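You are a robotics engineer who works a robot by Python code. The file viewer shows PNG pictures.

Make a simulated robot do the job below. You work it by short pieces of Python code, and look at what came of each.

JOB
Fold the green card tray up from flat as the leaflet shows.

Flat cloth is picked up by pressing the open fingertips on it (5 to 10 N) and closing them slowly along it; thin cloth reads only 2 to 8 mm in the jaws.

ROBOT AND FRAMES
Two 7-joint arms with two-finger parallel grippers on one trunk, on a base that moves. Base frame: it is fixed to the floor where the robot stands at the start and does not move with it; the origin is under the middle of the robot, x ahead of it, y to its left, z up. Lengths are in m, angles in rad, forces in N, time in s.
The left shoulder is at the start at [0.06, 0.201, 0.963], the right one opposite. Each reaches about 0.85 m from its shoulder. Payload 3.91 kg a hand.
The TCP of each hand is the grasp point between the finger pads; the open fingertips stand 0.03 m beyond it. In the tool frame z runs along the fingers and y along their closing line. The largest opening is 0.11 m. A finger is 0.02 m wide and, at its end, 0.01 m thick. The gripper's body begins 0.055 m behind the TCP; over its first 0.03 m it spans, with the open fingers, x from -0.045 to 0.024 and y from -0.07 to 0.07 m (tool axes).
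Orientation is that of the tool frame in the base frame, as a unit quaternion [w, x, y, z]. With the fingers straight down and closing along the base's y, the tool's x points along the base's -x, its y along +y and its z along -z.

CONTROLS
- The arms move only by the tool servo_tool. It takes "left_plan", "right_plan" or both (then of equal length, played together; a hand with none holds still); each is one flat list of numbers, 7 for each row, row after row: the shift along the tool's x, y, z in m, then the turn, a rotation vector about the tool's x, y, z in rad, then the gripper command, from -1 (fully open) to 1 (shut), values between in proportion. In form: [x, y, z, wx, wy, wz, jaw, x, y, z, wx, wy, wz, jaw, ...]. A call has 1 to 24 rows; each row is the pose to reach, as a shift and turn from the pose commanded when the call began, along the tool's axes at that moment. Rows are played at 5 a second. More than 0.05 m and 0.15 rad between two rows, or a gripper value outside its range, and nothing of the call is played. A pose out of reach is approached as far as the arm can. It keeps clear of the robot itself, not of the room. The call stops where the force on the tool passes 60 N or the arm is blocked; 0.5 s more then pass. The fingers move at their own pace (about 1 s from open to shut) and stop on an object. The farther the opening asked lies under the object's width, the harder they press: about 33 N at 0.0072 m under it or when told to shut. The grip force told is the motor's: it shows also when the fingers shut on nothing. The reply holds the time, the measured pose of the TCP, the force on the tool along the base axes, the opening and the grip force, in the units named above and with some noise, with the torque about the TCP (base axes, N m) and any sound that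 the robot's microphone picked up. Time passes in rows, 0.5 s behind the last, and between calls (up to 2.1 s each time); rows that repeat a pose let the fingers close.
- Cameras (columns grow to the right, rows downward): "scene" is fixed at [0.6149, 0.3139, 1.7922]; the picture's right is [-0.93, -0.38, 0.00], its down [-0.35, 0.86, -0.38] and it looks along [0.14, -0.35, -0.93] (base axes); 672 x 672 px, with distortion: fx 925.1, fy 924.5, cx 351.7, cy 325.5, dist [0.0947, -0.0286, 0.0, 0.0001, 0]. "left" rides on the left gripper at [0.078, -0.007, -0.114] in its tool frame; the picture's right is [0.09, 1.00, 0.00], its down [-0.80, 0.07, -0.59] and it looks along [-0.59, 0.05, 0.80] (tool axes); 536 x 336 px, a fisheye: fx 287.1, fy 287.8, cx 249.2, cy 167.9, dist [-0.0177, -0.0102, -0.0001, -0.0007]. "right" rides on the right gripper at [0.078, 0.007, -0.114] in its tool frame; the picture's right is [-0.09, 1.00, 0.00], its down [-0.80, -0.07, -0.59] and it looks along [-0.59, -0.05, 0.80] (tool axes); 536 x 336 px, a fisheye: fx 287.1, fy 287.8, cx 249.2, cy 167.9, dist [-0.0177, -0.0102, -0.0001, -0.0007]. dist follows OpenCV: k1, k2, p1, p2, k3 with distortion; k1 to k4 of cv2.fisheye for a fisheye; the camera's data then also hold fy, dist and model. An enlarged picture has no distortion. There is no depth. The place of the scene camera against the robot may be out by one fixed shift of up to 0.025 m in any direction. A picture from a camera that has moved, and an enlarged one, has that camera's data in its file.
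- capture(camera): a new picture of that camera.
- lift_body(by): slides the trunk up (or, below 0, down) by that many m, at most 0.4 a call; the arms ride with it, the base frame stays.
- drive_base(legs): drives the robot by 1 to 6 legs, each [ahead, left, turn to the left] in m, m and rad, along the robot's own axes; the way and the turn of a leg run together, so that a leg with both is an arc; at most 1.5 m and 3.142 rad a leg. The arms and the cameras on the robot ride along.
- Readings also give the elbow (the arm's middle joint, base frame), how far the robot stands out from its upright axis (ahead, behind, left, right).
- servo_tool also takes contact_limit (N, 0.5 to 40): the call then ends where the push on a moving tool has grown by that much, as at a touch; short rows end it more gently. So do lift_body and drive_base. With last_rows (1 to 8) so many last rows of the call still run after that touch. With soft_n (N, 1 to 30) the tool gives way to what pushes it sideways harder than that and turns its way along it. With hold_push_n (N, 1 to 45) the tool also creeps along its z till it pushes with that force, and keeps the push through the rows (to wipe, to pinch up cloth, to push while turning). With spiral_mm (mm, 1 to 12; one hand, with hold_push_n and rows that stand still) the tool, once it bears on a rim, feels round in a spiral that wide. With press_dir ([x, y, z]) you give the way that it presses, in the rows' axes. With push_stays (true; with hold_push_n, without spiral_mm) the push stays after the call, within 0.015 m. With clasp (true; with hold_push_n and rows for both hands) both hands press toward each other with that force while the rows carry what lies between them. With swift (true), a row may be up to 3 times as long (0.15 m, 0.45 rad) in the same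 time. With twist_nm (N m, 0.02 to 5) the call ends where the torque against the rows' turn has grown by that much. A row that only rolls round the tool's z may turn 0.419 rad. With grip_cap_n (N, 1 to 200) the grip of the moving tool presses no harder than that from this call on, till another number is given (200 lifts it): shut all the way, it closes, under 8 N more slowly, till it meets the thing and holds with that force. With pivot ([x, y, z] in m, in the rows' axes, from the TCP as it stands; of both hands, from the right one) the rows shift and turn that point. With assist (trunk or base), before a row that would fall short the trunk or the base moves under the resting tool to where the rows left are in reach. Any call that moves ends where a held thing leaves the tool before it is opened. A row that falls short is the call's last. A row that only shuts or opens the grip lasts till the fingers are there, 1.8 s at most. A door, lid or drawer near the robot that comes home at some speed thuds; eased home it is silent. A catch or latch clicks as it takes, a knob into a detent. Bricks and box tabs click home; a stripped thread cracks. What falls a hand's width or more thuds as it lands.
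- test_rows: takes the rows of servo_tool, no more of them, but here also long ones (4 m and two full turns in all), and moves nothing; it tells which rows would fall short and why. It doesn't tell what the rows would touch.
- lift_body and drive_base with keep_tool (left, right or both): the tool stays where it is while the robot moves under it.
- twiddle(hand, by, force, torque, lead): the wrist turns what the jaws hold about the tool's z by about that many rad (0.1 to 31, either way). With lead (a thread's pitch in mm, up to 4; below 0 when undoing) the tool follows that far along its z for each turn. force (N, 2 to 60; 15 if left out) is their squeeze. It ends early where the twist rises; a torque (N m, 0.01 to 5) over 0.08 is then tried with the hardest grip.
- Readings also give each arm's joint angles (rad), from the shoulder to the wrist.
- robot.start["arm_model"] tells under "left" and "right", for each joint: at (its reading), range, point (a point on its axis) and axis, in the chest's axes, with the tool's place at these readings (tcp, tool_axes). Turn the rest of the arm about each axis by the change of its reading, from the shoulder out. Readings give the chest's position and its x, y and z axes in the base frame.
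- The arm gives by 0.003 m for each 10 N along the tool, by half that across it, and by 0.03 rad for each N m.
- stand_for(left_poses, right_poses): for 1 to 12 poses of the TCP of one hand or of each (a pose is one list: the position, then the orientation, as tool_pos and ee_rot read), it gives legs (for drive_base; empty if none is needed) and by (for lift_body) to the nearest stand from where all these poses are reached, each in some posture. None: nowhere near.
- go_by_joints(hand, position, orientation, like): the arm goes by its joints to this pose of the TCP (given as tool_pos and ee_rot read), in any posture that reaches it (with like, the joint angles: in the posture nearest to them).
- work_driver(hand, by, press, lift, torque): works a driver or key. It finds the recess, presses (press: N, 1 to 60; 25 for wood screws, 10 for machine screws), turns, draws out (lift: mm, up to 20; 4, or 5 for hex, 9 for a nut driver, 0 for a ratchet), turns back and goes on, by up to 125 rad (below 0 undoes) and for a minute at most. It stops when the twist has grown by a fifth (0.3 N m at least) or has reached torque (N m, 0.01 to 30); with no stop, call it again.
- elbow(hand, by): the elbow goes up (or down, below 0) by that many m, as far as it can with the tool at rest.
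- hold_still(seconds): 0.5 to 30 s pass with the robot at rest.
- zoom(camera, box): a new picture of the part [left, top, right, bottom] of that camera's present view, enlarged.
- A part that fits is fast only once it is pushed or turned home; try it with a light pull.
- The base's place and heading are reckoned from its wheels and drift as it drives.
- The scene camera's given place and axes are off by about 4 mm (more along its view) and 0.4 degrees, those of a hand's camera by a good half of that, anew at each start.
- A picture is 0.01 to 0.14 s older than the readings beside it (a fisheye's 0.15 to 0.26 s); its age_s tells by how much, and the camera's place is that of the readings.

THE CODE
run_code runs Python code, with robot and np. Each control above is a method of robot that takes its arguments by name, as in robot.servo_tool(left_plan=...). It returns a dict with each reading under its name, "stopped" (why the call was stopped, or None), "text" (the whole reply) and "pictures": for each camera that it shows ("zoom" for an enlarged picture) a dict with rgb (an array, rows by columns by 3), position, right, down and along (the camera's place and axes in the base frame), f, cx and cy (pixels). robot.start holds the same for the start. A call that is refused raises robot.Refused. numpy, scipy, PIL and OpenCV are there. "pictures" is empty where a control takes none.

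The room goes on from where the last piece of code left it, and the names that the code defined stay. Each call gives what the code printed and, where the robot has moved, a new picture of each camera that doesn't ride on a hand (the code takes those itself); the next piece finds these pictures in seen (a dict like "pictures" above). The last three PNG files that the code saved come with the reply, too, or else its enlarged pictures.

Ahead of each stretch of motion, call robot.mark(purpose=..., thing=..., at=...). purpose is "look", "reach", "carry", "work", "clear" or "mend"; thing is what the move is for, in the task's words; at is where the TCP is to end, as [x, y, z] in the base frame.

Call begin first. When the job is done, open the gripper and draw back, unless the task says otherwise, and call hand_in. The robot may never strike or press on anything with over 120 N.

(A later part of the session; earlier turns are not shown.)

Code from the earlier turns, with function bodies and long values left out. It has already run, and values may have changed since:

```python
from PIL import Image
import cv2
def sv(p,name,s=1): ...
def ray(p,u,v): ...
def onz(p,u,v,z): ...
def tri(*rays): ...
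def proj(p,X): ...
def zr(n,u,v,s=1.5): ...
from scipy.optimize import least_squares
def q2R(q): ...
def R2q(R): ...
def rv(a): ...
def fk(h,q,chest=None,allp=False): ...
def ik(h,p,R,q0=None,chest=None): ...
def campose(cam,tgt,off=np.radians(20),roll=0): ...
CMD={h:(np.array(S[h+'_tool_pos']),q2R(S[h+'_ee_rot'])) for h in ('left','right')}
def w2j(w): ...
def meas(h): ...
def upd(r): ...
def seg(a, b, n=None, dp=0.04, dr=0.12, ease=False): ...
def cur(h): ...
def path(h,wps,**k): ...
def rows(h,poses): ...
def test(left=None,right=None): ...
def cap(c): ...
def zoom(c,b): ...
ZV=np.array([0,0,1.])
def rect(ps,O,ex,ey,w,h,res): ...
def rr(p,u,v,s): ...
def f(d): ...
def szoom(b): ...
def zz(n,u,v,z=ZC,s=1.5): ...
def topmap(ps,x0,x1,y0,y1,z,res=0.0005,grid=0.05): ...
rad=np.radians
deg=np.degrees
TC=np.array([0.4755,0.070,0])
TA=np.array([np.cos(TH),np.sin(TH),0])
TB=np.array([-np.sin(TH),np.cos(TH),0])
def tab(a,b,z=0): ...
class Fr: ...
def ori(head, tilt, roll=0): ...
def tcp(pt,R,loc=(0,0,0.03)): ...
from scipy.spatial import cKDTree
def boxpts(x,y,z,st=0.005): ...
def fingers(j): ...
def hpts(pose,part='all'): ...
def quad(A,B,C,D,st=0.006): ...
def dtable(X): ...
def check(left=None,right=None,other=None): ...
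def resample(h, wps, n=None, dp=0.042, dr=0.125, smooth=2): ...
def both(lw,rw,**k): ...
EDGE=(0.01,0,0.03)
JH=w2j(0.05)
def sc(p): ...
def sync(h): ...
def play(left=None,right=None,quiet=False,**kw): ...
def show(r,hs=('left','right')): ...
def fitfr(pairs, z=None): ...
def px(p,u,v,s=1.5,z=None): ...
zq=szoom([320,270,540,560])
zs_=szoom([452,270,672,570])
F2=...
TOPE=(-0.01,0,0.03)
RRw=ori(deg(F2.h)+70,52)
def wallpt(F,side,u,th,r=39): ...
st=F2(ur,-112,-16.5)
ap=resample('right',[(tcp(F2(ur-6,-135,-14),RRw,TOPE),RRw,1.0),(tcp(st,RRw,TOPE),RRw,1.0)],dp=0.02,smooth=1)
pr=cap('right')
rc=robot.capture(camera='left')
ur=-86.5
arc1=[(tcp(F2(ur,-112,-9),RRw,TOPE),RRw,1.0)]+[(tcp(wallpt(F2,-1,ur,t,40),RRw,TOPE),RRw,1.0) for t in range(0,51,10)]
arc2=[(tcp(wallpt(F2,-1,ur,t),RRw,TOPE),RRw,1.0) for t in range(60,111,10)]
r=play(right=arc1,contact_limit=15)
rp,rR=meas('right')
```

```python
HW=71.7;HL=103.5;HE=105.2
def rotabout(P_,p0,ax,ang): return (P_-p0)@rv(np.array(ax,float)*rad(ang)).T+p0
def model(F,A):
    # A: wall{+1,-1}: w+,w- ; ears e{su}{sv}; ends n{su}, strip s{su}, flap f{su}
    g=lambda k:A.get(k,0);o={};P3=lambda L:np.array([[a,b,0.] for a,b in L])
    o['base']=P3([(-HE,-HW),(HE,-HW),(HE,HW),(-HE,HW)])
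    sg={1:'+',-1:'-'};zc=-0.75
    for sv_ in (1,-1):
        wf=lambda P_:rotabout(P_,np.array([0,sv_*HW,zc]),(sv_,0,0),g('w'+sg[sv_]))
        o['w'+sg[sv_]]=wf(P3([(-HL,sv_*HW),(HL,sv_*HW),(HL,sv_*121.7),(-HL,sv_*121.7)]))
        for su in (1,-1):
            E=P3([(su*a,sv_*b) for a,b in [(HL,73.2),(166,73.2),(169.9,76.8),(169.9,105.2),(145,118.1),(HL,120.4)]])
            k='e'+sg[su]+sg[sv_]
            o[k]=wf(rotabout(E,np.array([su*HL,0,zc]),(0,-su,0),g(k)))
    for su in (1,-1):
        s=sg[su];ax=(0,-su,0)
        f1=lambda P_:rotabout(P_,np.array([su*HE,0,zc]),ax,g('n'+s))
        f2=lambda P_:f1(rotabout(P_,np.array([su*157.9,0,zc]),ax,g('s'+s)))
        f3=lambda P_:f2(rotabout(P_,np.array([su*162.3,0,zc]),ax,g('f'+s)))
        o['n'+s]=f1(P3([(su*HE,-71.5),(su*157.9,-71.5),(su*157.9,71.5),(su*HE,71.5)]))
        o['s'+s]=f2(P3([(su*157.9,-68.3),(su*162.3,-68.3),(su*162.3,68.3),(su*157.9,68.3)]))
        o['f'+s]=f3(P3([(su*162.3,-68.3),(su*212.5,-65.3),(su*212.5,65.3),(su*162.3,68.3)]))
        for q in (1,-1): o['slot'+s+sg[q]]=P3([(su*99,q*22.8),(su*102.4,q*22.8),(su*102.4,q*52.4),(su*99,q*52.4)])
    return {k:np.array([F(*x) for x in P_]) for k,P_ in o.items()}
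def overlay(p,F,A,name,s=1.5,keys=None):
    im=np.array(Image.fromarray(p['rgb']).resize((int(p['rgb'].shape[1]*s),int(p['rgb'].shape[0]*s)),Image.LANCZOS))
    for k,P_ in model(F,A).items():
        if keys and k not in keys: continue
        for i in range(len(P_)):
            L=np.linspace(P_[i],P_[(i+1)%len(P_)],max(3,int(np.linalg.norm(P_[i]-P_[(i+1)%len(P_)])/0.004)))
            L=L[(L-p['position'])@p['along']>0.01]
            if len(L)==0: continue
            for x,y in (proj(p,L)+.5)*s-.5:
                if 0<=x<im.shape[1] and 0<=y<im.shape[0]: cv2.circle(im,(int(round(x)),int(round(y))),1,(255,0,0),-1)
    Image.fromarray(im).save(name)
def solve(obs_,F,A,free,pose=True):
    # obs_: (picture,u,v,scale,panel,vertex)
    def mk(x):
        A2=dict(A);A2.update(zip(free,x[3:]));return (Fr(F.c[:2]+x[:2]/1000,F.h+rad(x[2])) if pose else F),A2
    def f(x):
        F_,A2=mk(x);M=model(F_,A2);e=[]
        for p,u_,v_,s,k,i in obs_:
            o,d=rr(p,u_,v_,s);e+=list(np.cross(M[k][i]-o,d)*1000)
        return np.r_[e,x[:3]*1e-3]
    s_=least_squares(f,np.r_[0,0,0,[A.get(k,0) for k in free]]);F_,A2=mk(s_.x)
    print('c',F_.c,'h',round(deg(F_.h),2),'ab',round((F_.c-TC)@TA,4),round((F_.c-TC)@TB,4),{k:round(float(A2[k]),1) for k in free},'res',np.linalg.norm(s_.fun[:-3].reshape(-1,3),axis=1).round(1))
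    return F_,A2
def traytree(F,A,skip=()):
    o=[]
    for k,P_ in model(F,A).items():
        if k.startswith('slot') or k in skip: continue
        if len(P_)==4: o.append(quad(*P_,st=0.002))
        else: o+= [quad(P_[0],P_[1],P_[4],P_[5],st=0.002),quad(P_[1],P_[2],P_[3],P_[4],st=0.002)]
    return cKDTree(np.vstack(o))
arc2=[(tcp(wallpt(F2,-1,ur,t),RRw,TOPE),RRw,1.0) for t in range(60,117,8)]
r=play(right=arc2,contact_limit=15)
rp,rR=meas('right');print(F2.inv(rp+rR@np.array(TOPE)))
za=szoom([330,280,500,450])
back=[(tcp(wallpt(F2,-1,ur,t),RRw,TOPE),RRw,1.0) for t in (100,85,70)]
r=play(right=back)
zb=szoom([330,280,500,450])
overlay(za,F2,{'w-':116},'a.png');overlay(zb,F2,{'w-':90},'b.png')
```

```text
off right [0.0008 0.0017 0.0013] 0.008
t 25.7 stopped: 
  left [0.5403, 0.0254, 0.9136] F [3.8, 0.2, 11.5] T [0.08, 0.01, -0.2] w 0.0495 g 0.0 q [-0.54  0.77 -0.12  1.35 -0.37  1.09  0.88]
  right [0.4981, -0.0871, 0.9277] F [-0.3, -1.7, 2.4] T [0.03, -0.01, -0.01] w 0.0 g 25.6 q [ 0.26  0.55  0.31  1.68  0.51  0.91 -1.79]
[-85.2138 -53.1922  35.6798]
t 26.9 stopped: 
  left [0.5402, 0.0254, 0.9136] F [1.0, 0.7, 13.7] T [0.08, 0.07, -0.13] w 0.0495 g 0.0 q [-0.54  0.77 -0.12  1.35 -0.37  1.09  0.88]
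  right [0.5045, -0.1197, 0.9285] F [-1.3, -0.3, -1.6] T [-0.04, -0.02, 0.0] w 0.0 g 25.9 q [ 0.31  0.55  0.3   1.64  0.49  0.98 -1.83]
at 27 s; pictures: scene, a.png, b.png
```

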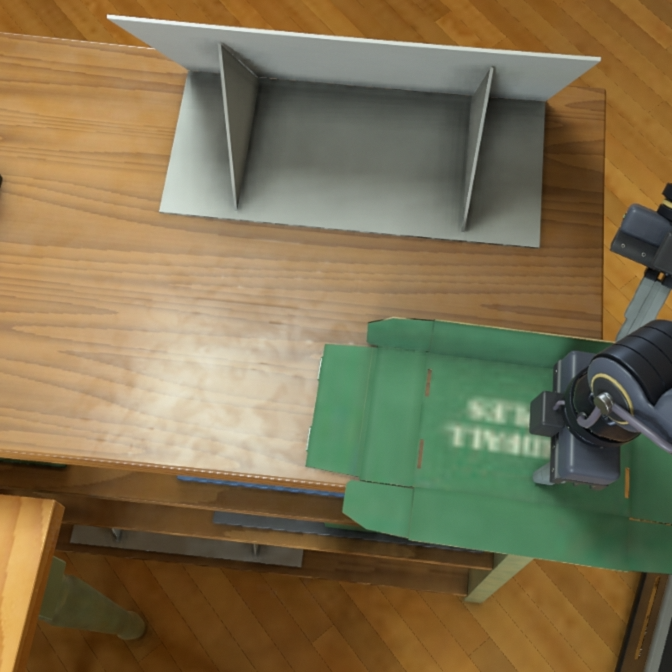

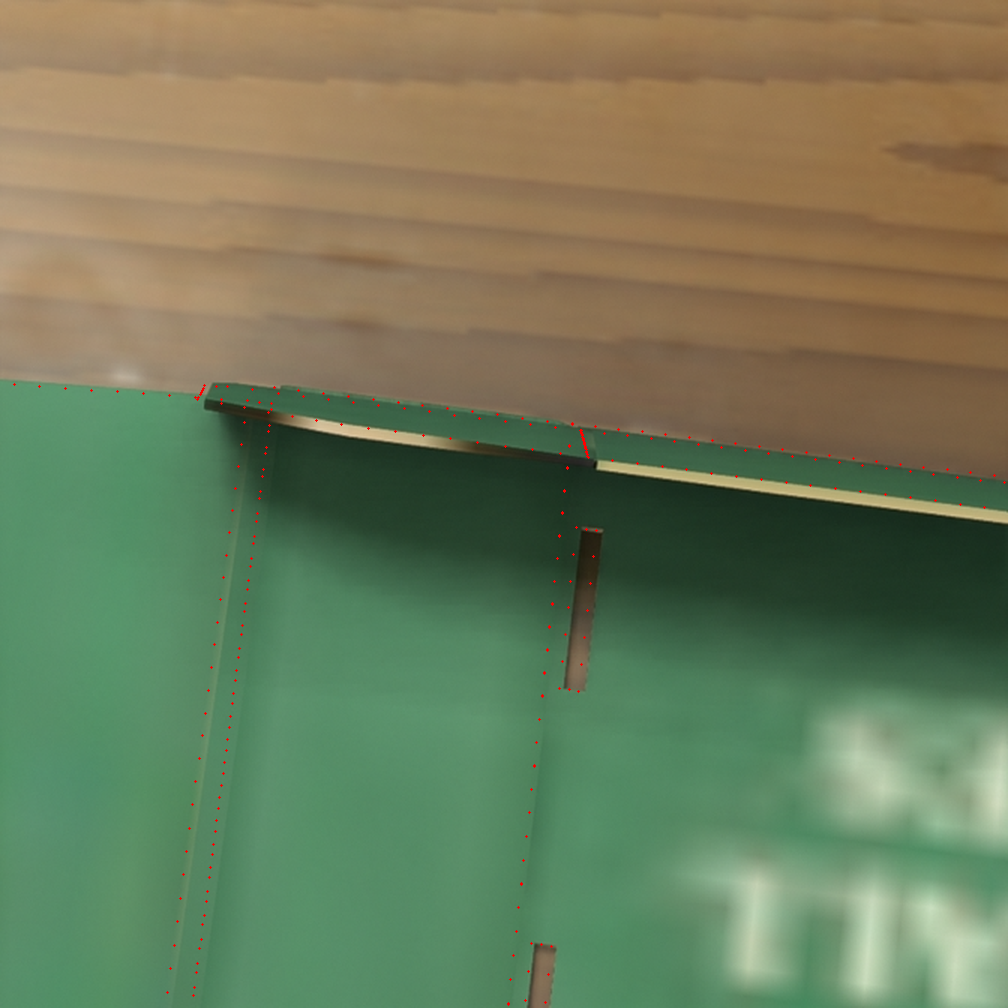

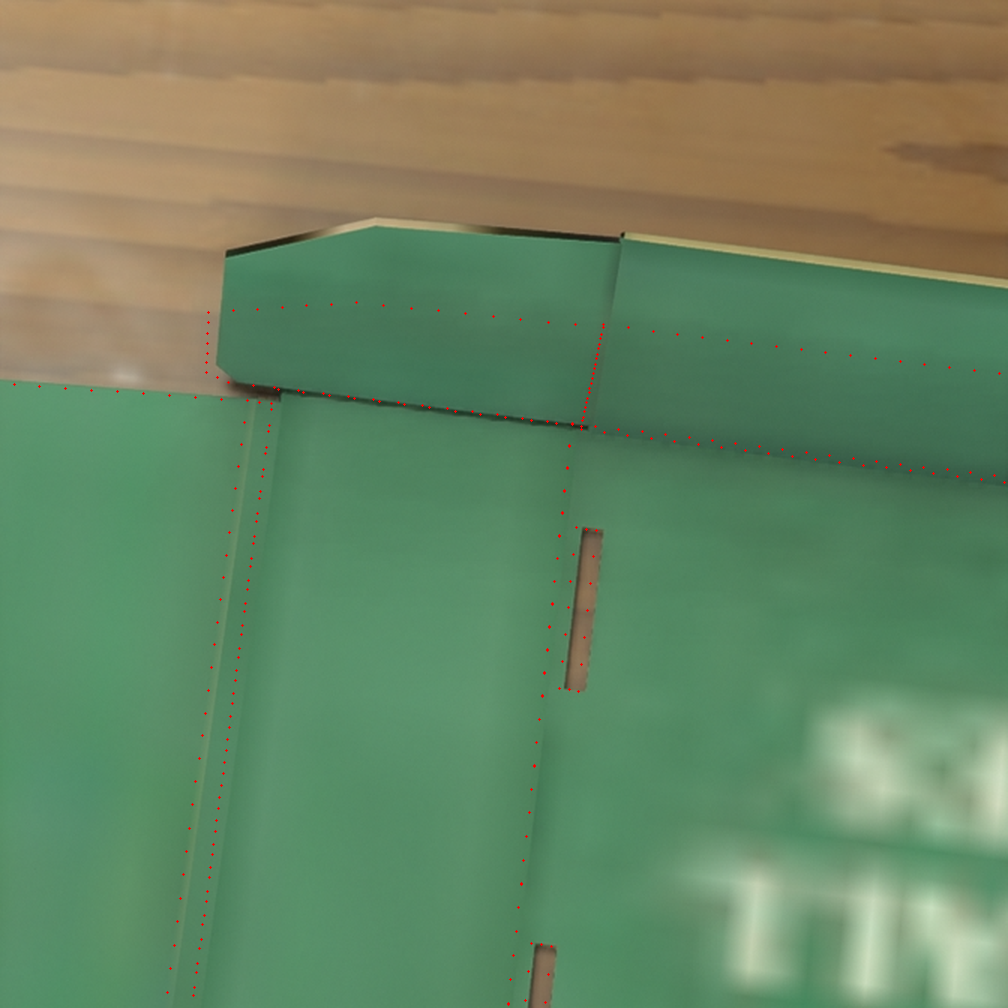

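```python
F2,A=solve([(zb,623,237,1.5,'w-',2),(zb,603,530,1.5,'slot+-',3),(zb,585,690,1.5,'slot+-',0),(zb,556,946,1.5,'slot++',0),(zb,376,225,1.5,'e+-',4)],F2,{'w-':70},['w-'])
r=robot.hold_still(seconds=1.0);upd(r);show(r)
back=[(tcp(wallpt(F2,-1,ur,t),RRw,TOPE),RRw,1.0) for t in (58,46,35,35,35)]
r=play(right=back)
zb=szoom([330,280,500,450]);overlay(zb,F2,{'w-':50},'b.png')
sv(cap('right'),'a.png',2)
```

```text
c [0.5688 0.0157 0.8815] h 14.26 ab 0.075 -0.0777 {'w-': 70.6} res [0.5 0.1 0.1 0.1 0.5]
t 27.9 stopped: 
  left [0.5402, 0.0254, 0.9136] F [1.4, 1.1, 14.0] T [0.08, 0.03, -0.11] w 0.0495 g 0.2 q [-0.54  0.77 -0.12  1.35 -0.37  1.09  0.88]
  right [0.5046, -0.1196, 0.9287] F [0.2, -1.7, -0.8] T [-0.03, 0.03, 0.03] w 0.0 g 25.7 q [ 0.31  0.55  0.3   1.64  0.49  0.98 -1.83]
t 29.0 stopped: 
  left [0.5403, 0.0254, 0.9136] F [1.3, 0.3, 12.4] T [0.08, 0.04, -0.12] w 0.0495 g 0.1 q [-0.54  0.77 -0.12  1.35 -0.37  1.09  0.88]
  right [0.5081, -0.1365, 0.9124] F [0.2, -0.5, 0.1] T [0.02, 0.0, -0.02] w 0.0 g 25.6 q [ 0.35  0.58  0.29  1.63  0.48  0.99 -1.87]
at 29 s; pictures: scene, b.png, a.png
```

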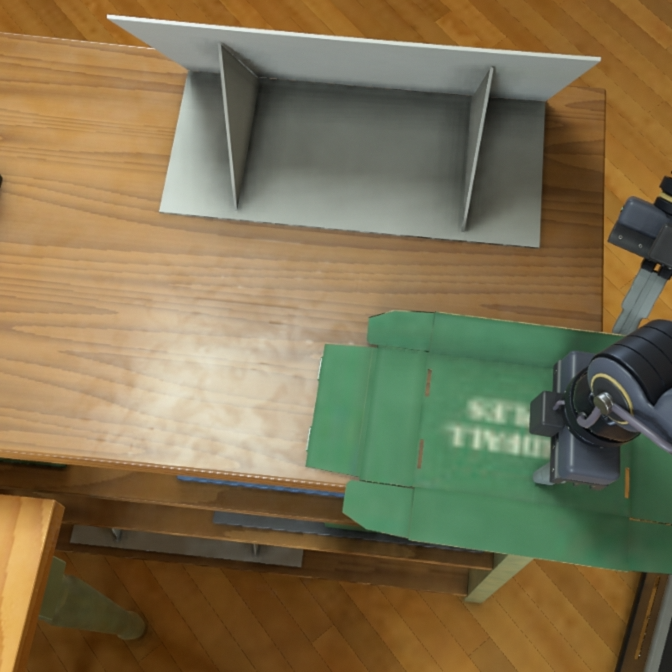

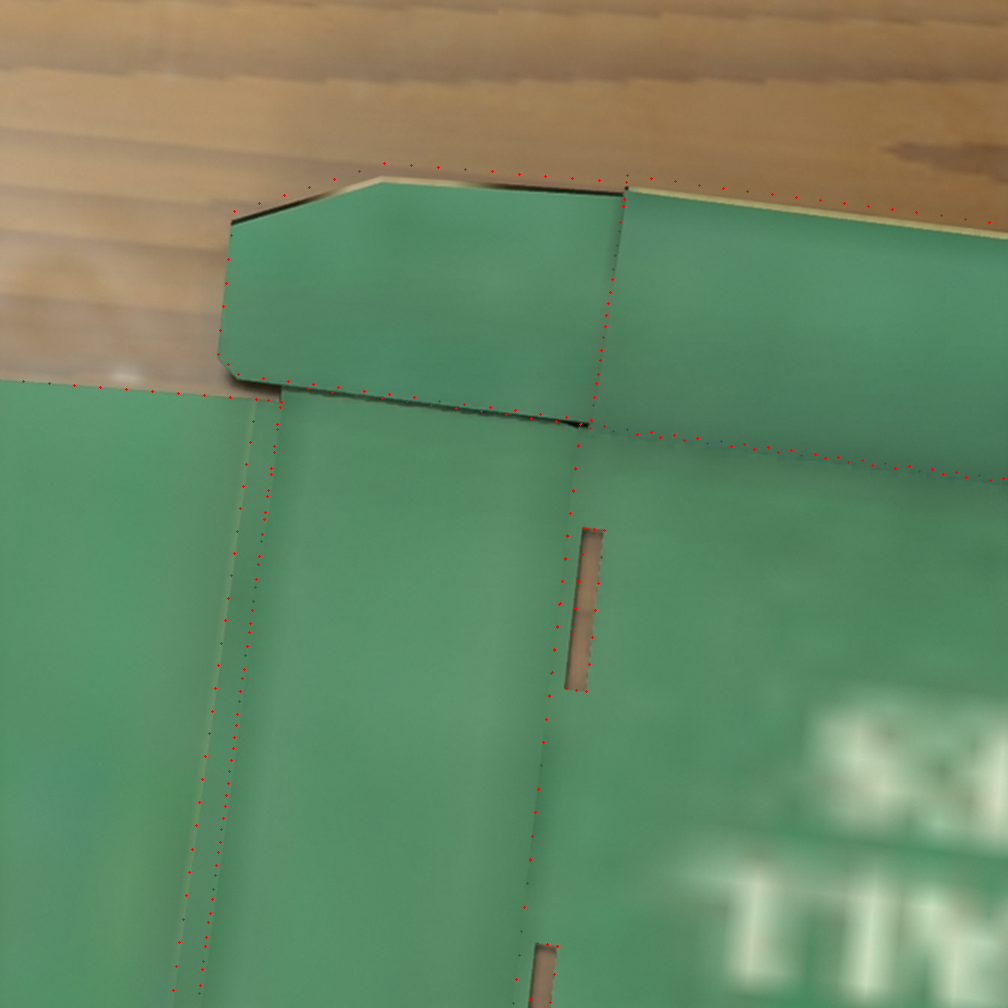

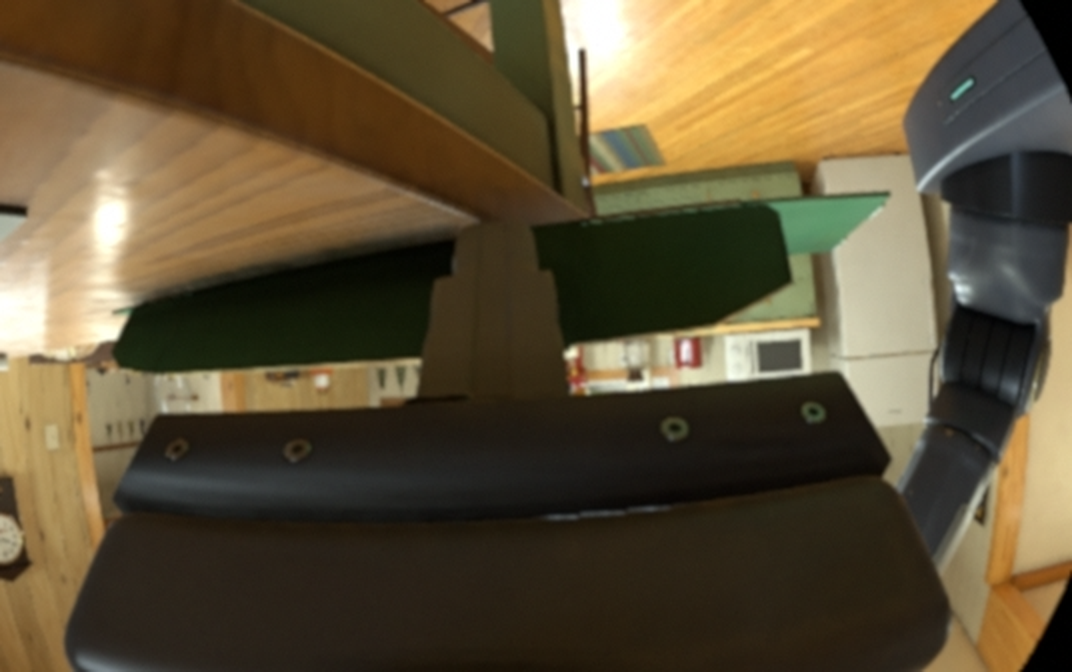

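```python
F2,A=solve([(zb,626,190,1.5,'w-',2),(zb,603,530,1.5,'slot+-',3),(zb,585,690,1.5,'slot+-',0),(zb,556,946,1.5,'slot++',0),(zb,382,182,1.5,'e+-',4)],F2,{'w-':55},['w-'],pose=False)
lp,lR=meas('left');print('L tip',F2.inv(lp+lR@np.array([0,0,.03])))
def fingers(j,st=0.004):
    w=(1-j)/2*0.11/2;o=[]
    for s in (1,-1):
        f_=np.vstack([boxpts((-.01,.01),(w,w+.0105),(0.0,.028),st),boxpts((-.01,.01),(w,w+.008),(0.028,.03),st),boxpts((-.011,.011),(w,w+.0145),(-.055,0.0),st)]);f_[:,1]*=s;o.append(f_)
    return np.vstack(o)
def pushpose(h0,er,n,ax,R,j,rc,rmax,ref=(0,0,0.03),pts=None,axlim=None,th=0.00075):
    # fingers behind a panel (hinge point h0, radial er, fold direction n), ref point at radius rc, touching its back
    G=(fingers(j,0.002) if pts is None else pts)@R.T
    p=h0+er*rc-R@np.array(ref);X=p+G-h0
    m=(X@er<=rmax)&(X@er>=0)
    if axlim is not None: m&=(X@ax>=axlim[0])&(X@ax<=axlim[1])
    return p-n*((X[m]@n).max()+th)
def wallpose(F,side,u,t,R,j=1.0,rc=0.033):
    er=side*F.v*np.cos(rad(t))+ZV*np.sin(rad(t));n=-side*F.v*np.sin(rad(t))+ZV*np.cos(rad(t))
    return (pushpose(F(u,side*HW,-0.75),er,n,F.u,R,j,rc,0.050),R,j)
rcf=lambda t:float(np.interp(t,[0,60,110,135,180],[0.036,0.031,0.031,0.038,0.043]))
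fold=[wallpose(F2,-1,-84,t,RRw,rc=rcf(t)) for t in (55,70,85,100,113,125,136,146,154,160)]
for x in fold: print(F2.inv(x[0]+x[1]@np.array(TOPE)).round(1),end=' ')
check(right=fold)
for t in (140,150,160,165,170): print(t,round(traytree(F2,{'w-':t},skip=('base',)).query(hpts(cur('left')))[0].min(),4),end='; ')
t=test(right=fold)
```

```text
c [0.5688 0.0157 0.8815] h 14.26 ab 0.075 -0.0777 {'w-': 56.7} res [0.5 0.1 0.1 0.1 0.5]
L tip [-20.8183  16.4279   2.4333]
[-81.9 -94.1  25.8] [-81.9 -87.2  32.4] [-81.9 -78.5  37.1] [-81.9 -68.1  39. ] [-81.9 -58.5  38.6] [-81.9 -48.3  37.8] [-81.9 -41.4  36.7] [-81.9 -36.5  33.7] [-81.9 -32.7  30.5] [-81.9 -30.   27.7] 10 rows {'hands': (0.0283, 9), 'R stand': (0.0638, 0), 'R body-table': (0.0507, 9), 'R fing-table': (0.0132, 0)}
140 0.0095; 150 0.0058; 160 0.0051; 165 0.0038; 170 0.003; every row is in reach
at 29 s; pictures: scene
```

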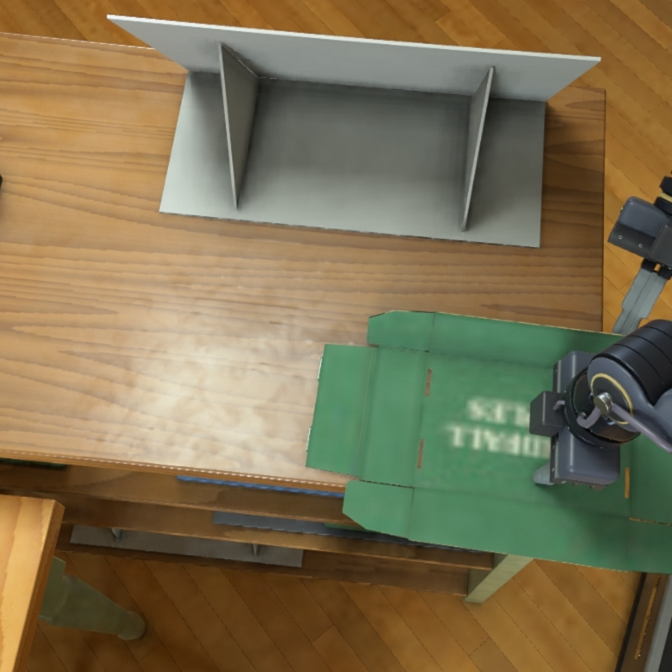

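```python
robot.mark(purpose='work',thing='right long wall of the tray',at=[float(x) for x in fold[-1][0]])
r=play(right=fold+[fold[-1]]*3)
za=szoom([330,280,500,450]);overlay(za,F2,{'w-':160},'a.png')
back=[wallpose(F2,-1,-84,t,RRw,rc=rcf(t)) for t in (146,130,113,95,78,62)]
r=play(right=back)
zb=szoom([330,280,500,450]);overlay(zb,F2,{'w-':90},'b.png')
```

```text
off right [-0.0001 -0.0049  0.003 ] 0.006
t 31.7 stopped: 
  left [0.5397, 0.0288, 0.9125] F [-0.3, 3.8, 11.9] T [0.1, 0.03, -0.19] w 0.0496 g 0.0 q [-0.53  0.77 -0.12  1.35 -0.37  1.09  0.88]
  right [0.4939, -0.0681, 0.9228] F [-0.5, -11.9, 7.5] T [-0.16, 0.06, 0.02] w 0.0 g 25.5 q [ 0.2   0.57  0.3   1.7   0.52  0.85 -1.79]
  off right [0.0006 0.0027 0.0002] 0.006
t 34.5 stopped: 
  left [0.5398, 0.0291, 0.9125] F [0.5, 3.2, 11.6] T [0.12, 0.03, -0.15] w 0.0497 g 0.0 q [-0.53  0.77 -0.12  1.35 -0.37  1.09  0.88]
  right [0.5096, -0.1196, 0.9212] F [0.1, -0.3, -0.3] T [0.01, -0.01, 0.0] w 0.0 g 25.8 q [ 0.3   0.58  0.28  1.62  0.5   0.99 -1.85]
at 35 s; pictures: scene, a.png, b.png
```

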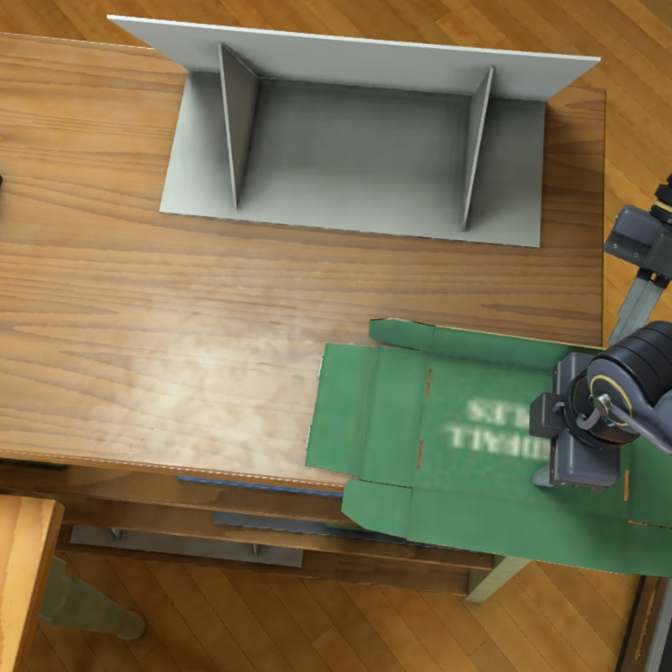

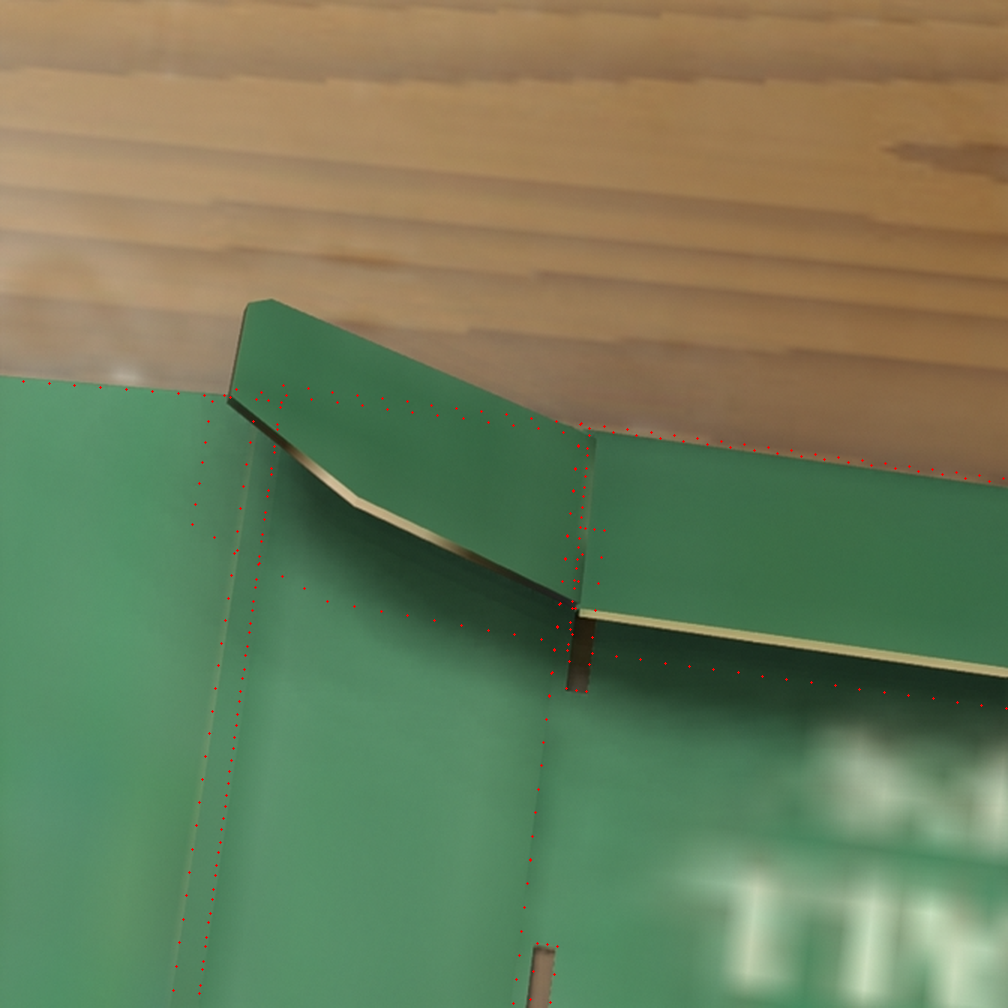

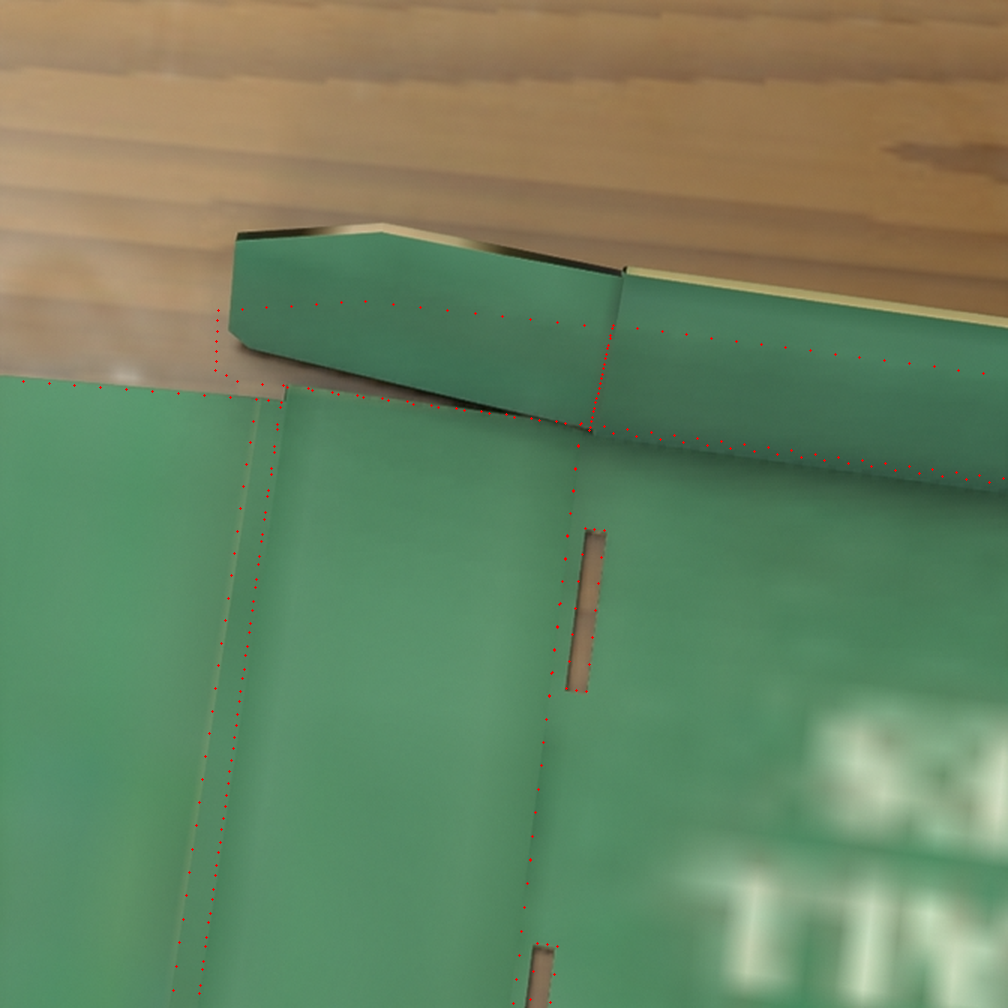

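```python
_,Amax=solve([(za,580,612,1.5,'w-',2),(za,357,503,1.5,'e+-',4)],F2,{'w-':150},['w-','e+-'],pose=False)
zq=szoom([290,300,672,590])
F2,A=solve([(zb,626,273,1.5,'w-',2),(zb,606,531,1.5,'slot+-',3),(zb,586,691,1.5,'slot+-',0),(zb,555,948,1.5,'slot++',0),(zb,383,232,1.5,'e+-',4),(zb,286,385,1.5,'n+',1)],F2,{'w-':77},['w-','e+-'])
overlay(zq,F2,A,'a.png')
h2=deg(F2.h)
RRh=ori(h2,8);RLw=ori(h2-85,52)
eR=F2(-28,-16,0)
lw=[(CMD['left'][0]+[0,0,0.02],None,None),(tcp(F2(-5,115,25),ori(h2-55,36)),ori(h2-55,36),0.8),(tcp(F2(0,140,-2),RLw,TOPE),RLw,1.0),(tcp(F2(0,132,-15),RLw,TOPE),RLw,1.0),(tcp(F2(0,112,-15),RLw,TOPE),RLw,1.0)]
rw=[(CMD['right'][0]+[0,-0.02,0.05],ori(h2+55,42),None),(tcp(F2(-65,-85,78),ori(h2+25,22)),ori(h2+25,22),0.5),(tcp(F2(-30,-20,60),RRh,EDGE),RRh,JH),(tcp(eR+[0,0,0.006],RRh,EDGE),RRh,JH)]
la,ra=both(lw,rw,dp=0.035,smooth=1)
check(la,ra,traytree(F2,A,skip=('base',)));t=test(la,ra)
```

```text
c [0.5688 0.0157 0.8815] h 14.26 ab 0.075 -0.0777 {'w-': 149.4, 'e+-': -21.0} res [1.1 0.6]
c [0.5685 0.0172 0.8815] h 13.59 ab 0.075 -0.0762 {'w-': 78.3, 'e+-': -5.5} res [0.4 0.3 0.3 0.2 0.3 0.4]
15 rows {'hands': (0.0785, 0), 'L stand': (0.1929, 0), 'L body-table': (0.0915, 6), 'L fing-table': (0.0166, 2), 'L body-tray': (0.0611, 0), 'L fing-tray': (0.0053, 14), 'R stand': (0.0856, 0), 'R body-table': (0.0752, 0), 'R fing-table': (0.0075, 14), 'R body-tray': (0.0399, 14), 'R fing-tray': (0.015, 0)}
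every row is in reach
at 35 s; pictures: scene, a.png
```

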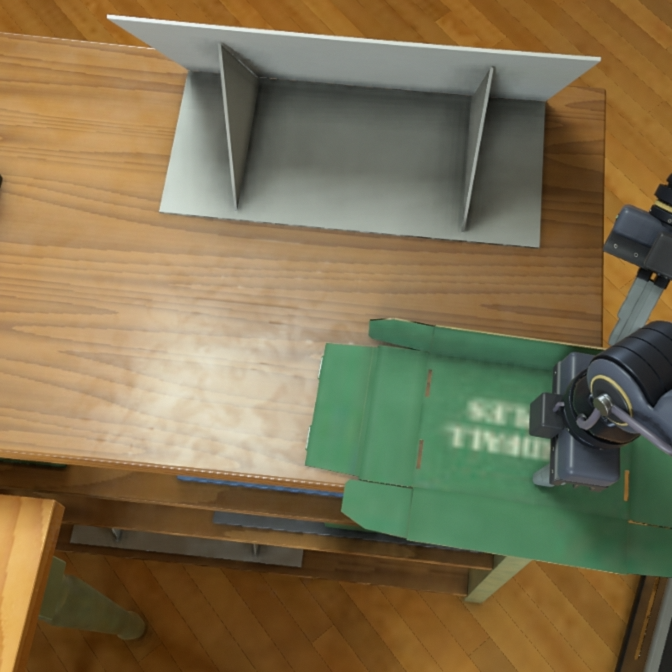

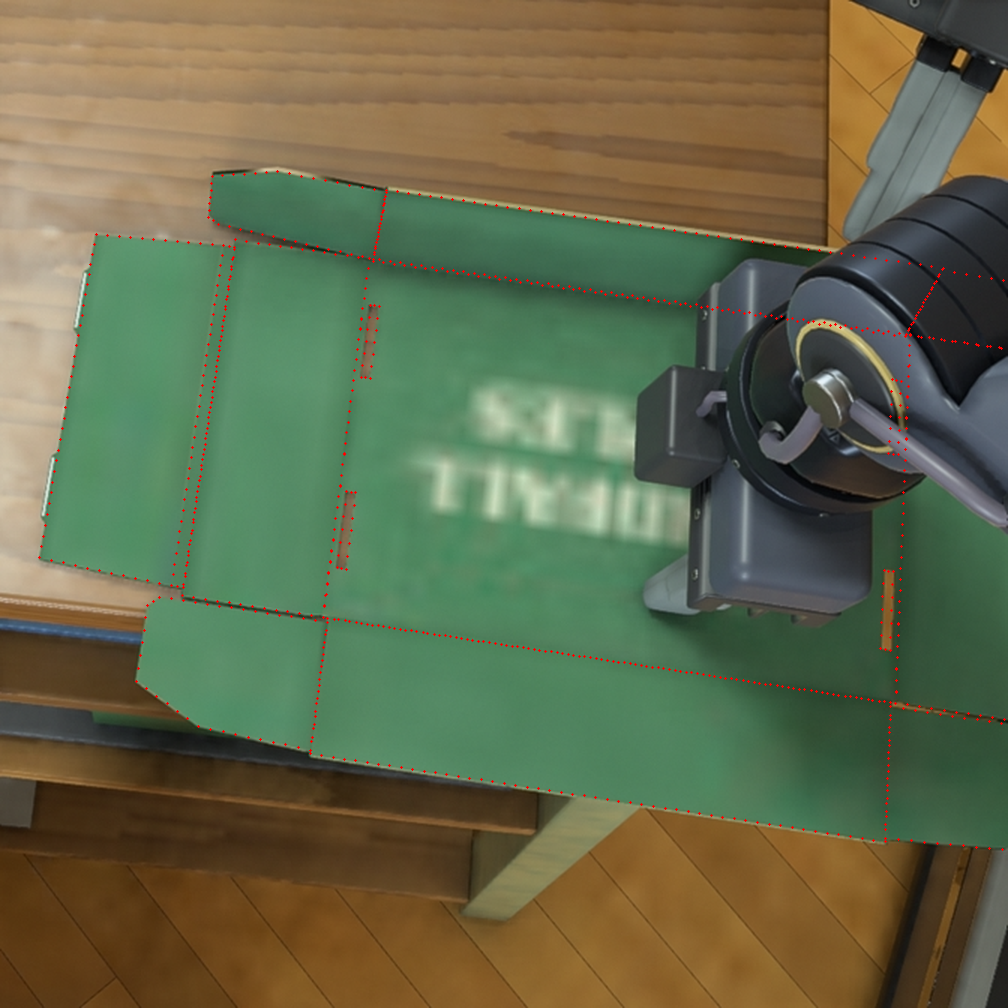

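```python
def dense(h,ps_,k=3):
    o=[];a=cur(h)
    for b in ps_: o+=seg(a,b,n=k);a=b
    return o
def dcheck(l=None,r_=None,other=None):
    n=max(len(x) for x in (l,r_) if x)
    ex=lambda h,x: dense(h,list(x)+[x[-1]]*(n-len(x))) if x else None
    check(ex('left',l),ex('right',r_),other)
lw=lw[:-1];lw[-1]=(tcp(F2(0,132,-15),RLw,TOPE),RLw,1.0)
la,ra=both(lw,rw,dp=0.035,smooth=1)
la.append((tcp(F2(0,112,-15),RLw,TOPE),RLw,1.0));ra.append((tcp(eR+[0,0,0.002],RRh,EDGE),RRh,JH))
dcheck(la,ra,traytree(F2,A,skip=('base',)))
robot.mark(purpose='reach',thing='left long wall (left hand) and floor of the tray (right hand)',at=[float(x) for x in la[-1][0]])
r=play(la,ra)
r=play(right=[(tcp(eR+[0,0,-0.001],RRh,EDGE),RRh,JH)]*5,hold_push_n=13,push_stays=True)
zq=szoom([290,300,672,590]);overlay(zq,F2,A,'a.png')
lp,lR=meas('left');rp,rR=meas('right');print(F2.inv(lp+lR@np.array(TOPE)),F2.inv(rp+rR@np.array(EDGE)))
```

```text
48 rows {'hands': (0.0694, 0), 'L stand': (0.1815, 0), 'L body-table': (0.0861, 0), 'L fing-table': (0.0044, 0), 'L body-tray': (0.0467, 0), 'L fing-tray': (0.0053, 47), 'R stand': (0.0722, 0), 'R body-table': (0.0597, 0), 'R fing-table': (0.0035, 47), 'R body-tray': (0.0359, 47), 'R fing-tray': (0.0122, 0)}
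  off left [-0.002  -0.0009 -0.0018] 0.003
  off right [-0.0026 -0.0006 -0.0002] 0.01
t 39.0 stopped: 
  left [0.5306, 0.1534, 0.8753] F [0.2, 0.2, -0.3] T [0.01, 0.0, -0.01] w 0.0001 g 22.8 q [ 0.77  0.76  0.84  1.69  0.01  0.68 -1.46]
  right [0.548, -0.0042, 0.9144] F [0.5, -0.2, -0.1] T [0.0, 0.01, 0.0] w 0.0497 g 0.1 q [-0.6   0.82 -0.24  1.28 -0.2   1.08  0.28]
t 40.1 stopped: 
  left [0.5304, 0.1534, 0.8752] F [-0.2, 0.2, 0.1] T [-0.01, 0.02, 0.0] w 0.0001 g 23.0 q [ 0.77  0.77  0.84  1.69  0.01  0.68 -1.46]
  right [0.5505, -0.0037, 0.9121] F [-5.2, -1.5, 13.4] T [-0.07, 0.25, -0.02] w 0.0497 g 0.0 q [-0.6   0.82 -0.23  1.28 -0.2   1.07  0.27]
[ -2.3688 111.7058 -16.943 ] [-27.976  -16.1316  -0.519 ]
at 40 s; pictures: scene, a.png
```

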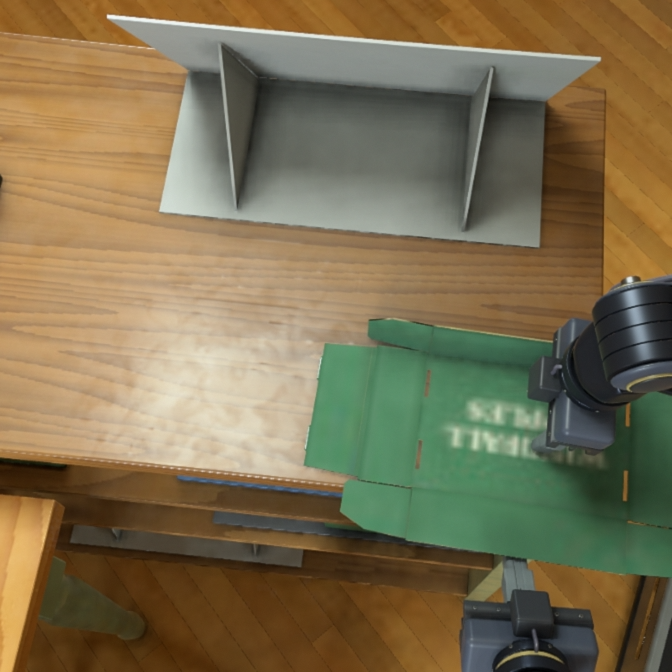

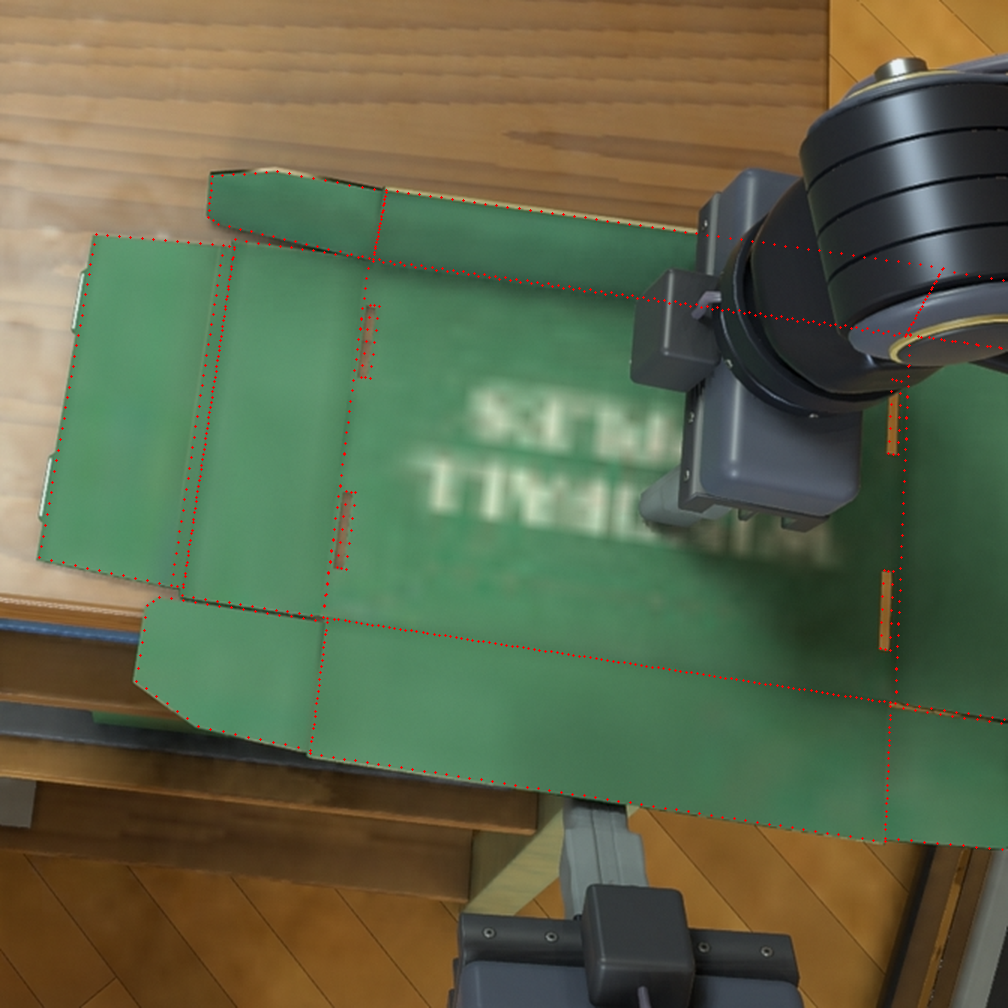

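```python
rcf2=lambda t:float(np.interp(t,[0,40,60,110,135,180],[0.044,0.034,0.031,0.031,0.038,0.043]))
fold=[wallpose(F2,1,-2,t,RLw,rc=rcf2(t)) for t in (0,12,26,41,56,71,86,100,113,125,135,143,148,150)]
for x in fold: print(F2.inv(x[0]+x[1]@np.array(TOPE)).round(1),end=' ')
check(left=fold)
robot.mark(purpose='work',thing='left long wall of the tray',at=[float(x) for x in fold[-1][0]])
r=play(left=fold+[fold[-1]]*3)
za=szoom([320,400,490,570]);overlay(za,F2,{'w+':148},'a.png')
back=[wallpose(F2,1,-2,t,RLw,rc=rcf2(t)) for t in (138,120,100,80,62)]
r=play(left=back)
zq=szoom([290,300,672,590]);A['w+']=77;overlay(zq,F2,A,'b.png')
```

```text
[ -1.5 109.6 -11.4] [ -1.5 109.   -0.1] [ -1.5 105.3  11.1] [-1.5 98.5 20.9] [-1.5 92.2 27.3] [-1.5 84.9 33.3] [-1.5 75.8 37.5] [-1.5 66.2 38.7] [-1.5 56.8 38. ] [-1.5 46.9 37. ] [-1.5 40.4 35.8] [-1.5 36.8 33.5] [-1.5 34.5 31.9] [-1.5 33.6 31.2] 14 rows {'hands': (0.0096, 13), 'L stand': (0.2442, 13), 'L body-table': (0.0717, 13), 'L fing-table': (0.0169, 13)}
  off left [-0.0005  0.0004  0.0038] 0.008
t 43.6 stopped: 
  left [0.5491, 0.0782, 0.9271] F [-2.1, 7.1, 3.2] T [0.16, 0.04, 0.0] w 0.0001 g 22.7 q [ 0.52  0.72  0.79  1.63  0.    0.64 -1.25]
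  right [0.5523, -0.0035, 0.9131] F [-1.7, -2.2, 11.3] T [-0.05, 0.11, -0.11] w 0.0496 g 0.0 q [-0.6   0.82 -0.24  1.28 -0.2   1.06  0.27]
t 45.4 stopped: 
  left [0.5365, 0.1326, 0.9205] F [0.5, -0.1, -0.4] T [-0.02, 0.02, 0.0] w 0.0001 g 22.4 q [ 0.7   0.7   0.86  1.65  0.03  0.72 -1.37]
  right [0.5524, -0.0036, 0.9131] F [-0.2, -3.3, 11.8] T [-0.04, 0.11, -0.07] w 0.0496 g 0.1 q [-0.6   0.82 -0.24  1.28 -0.2   1.06  0.27]
at 45 s; pictures: scene, a.png, b.png
```

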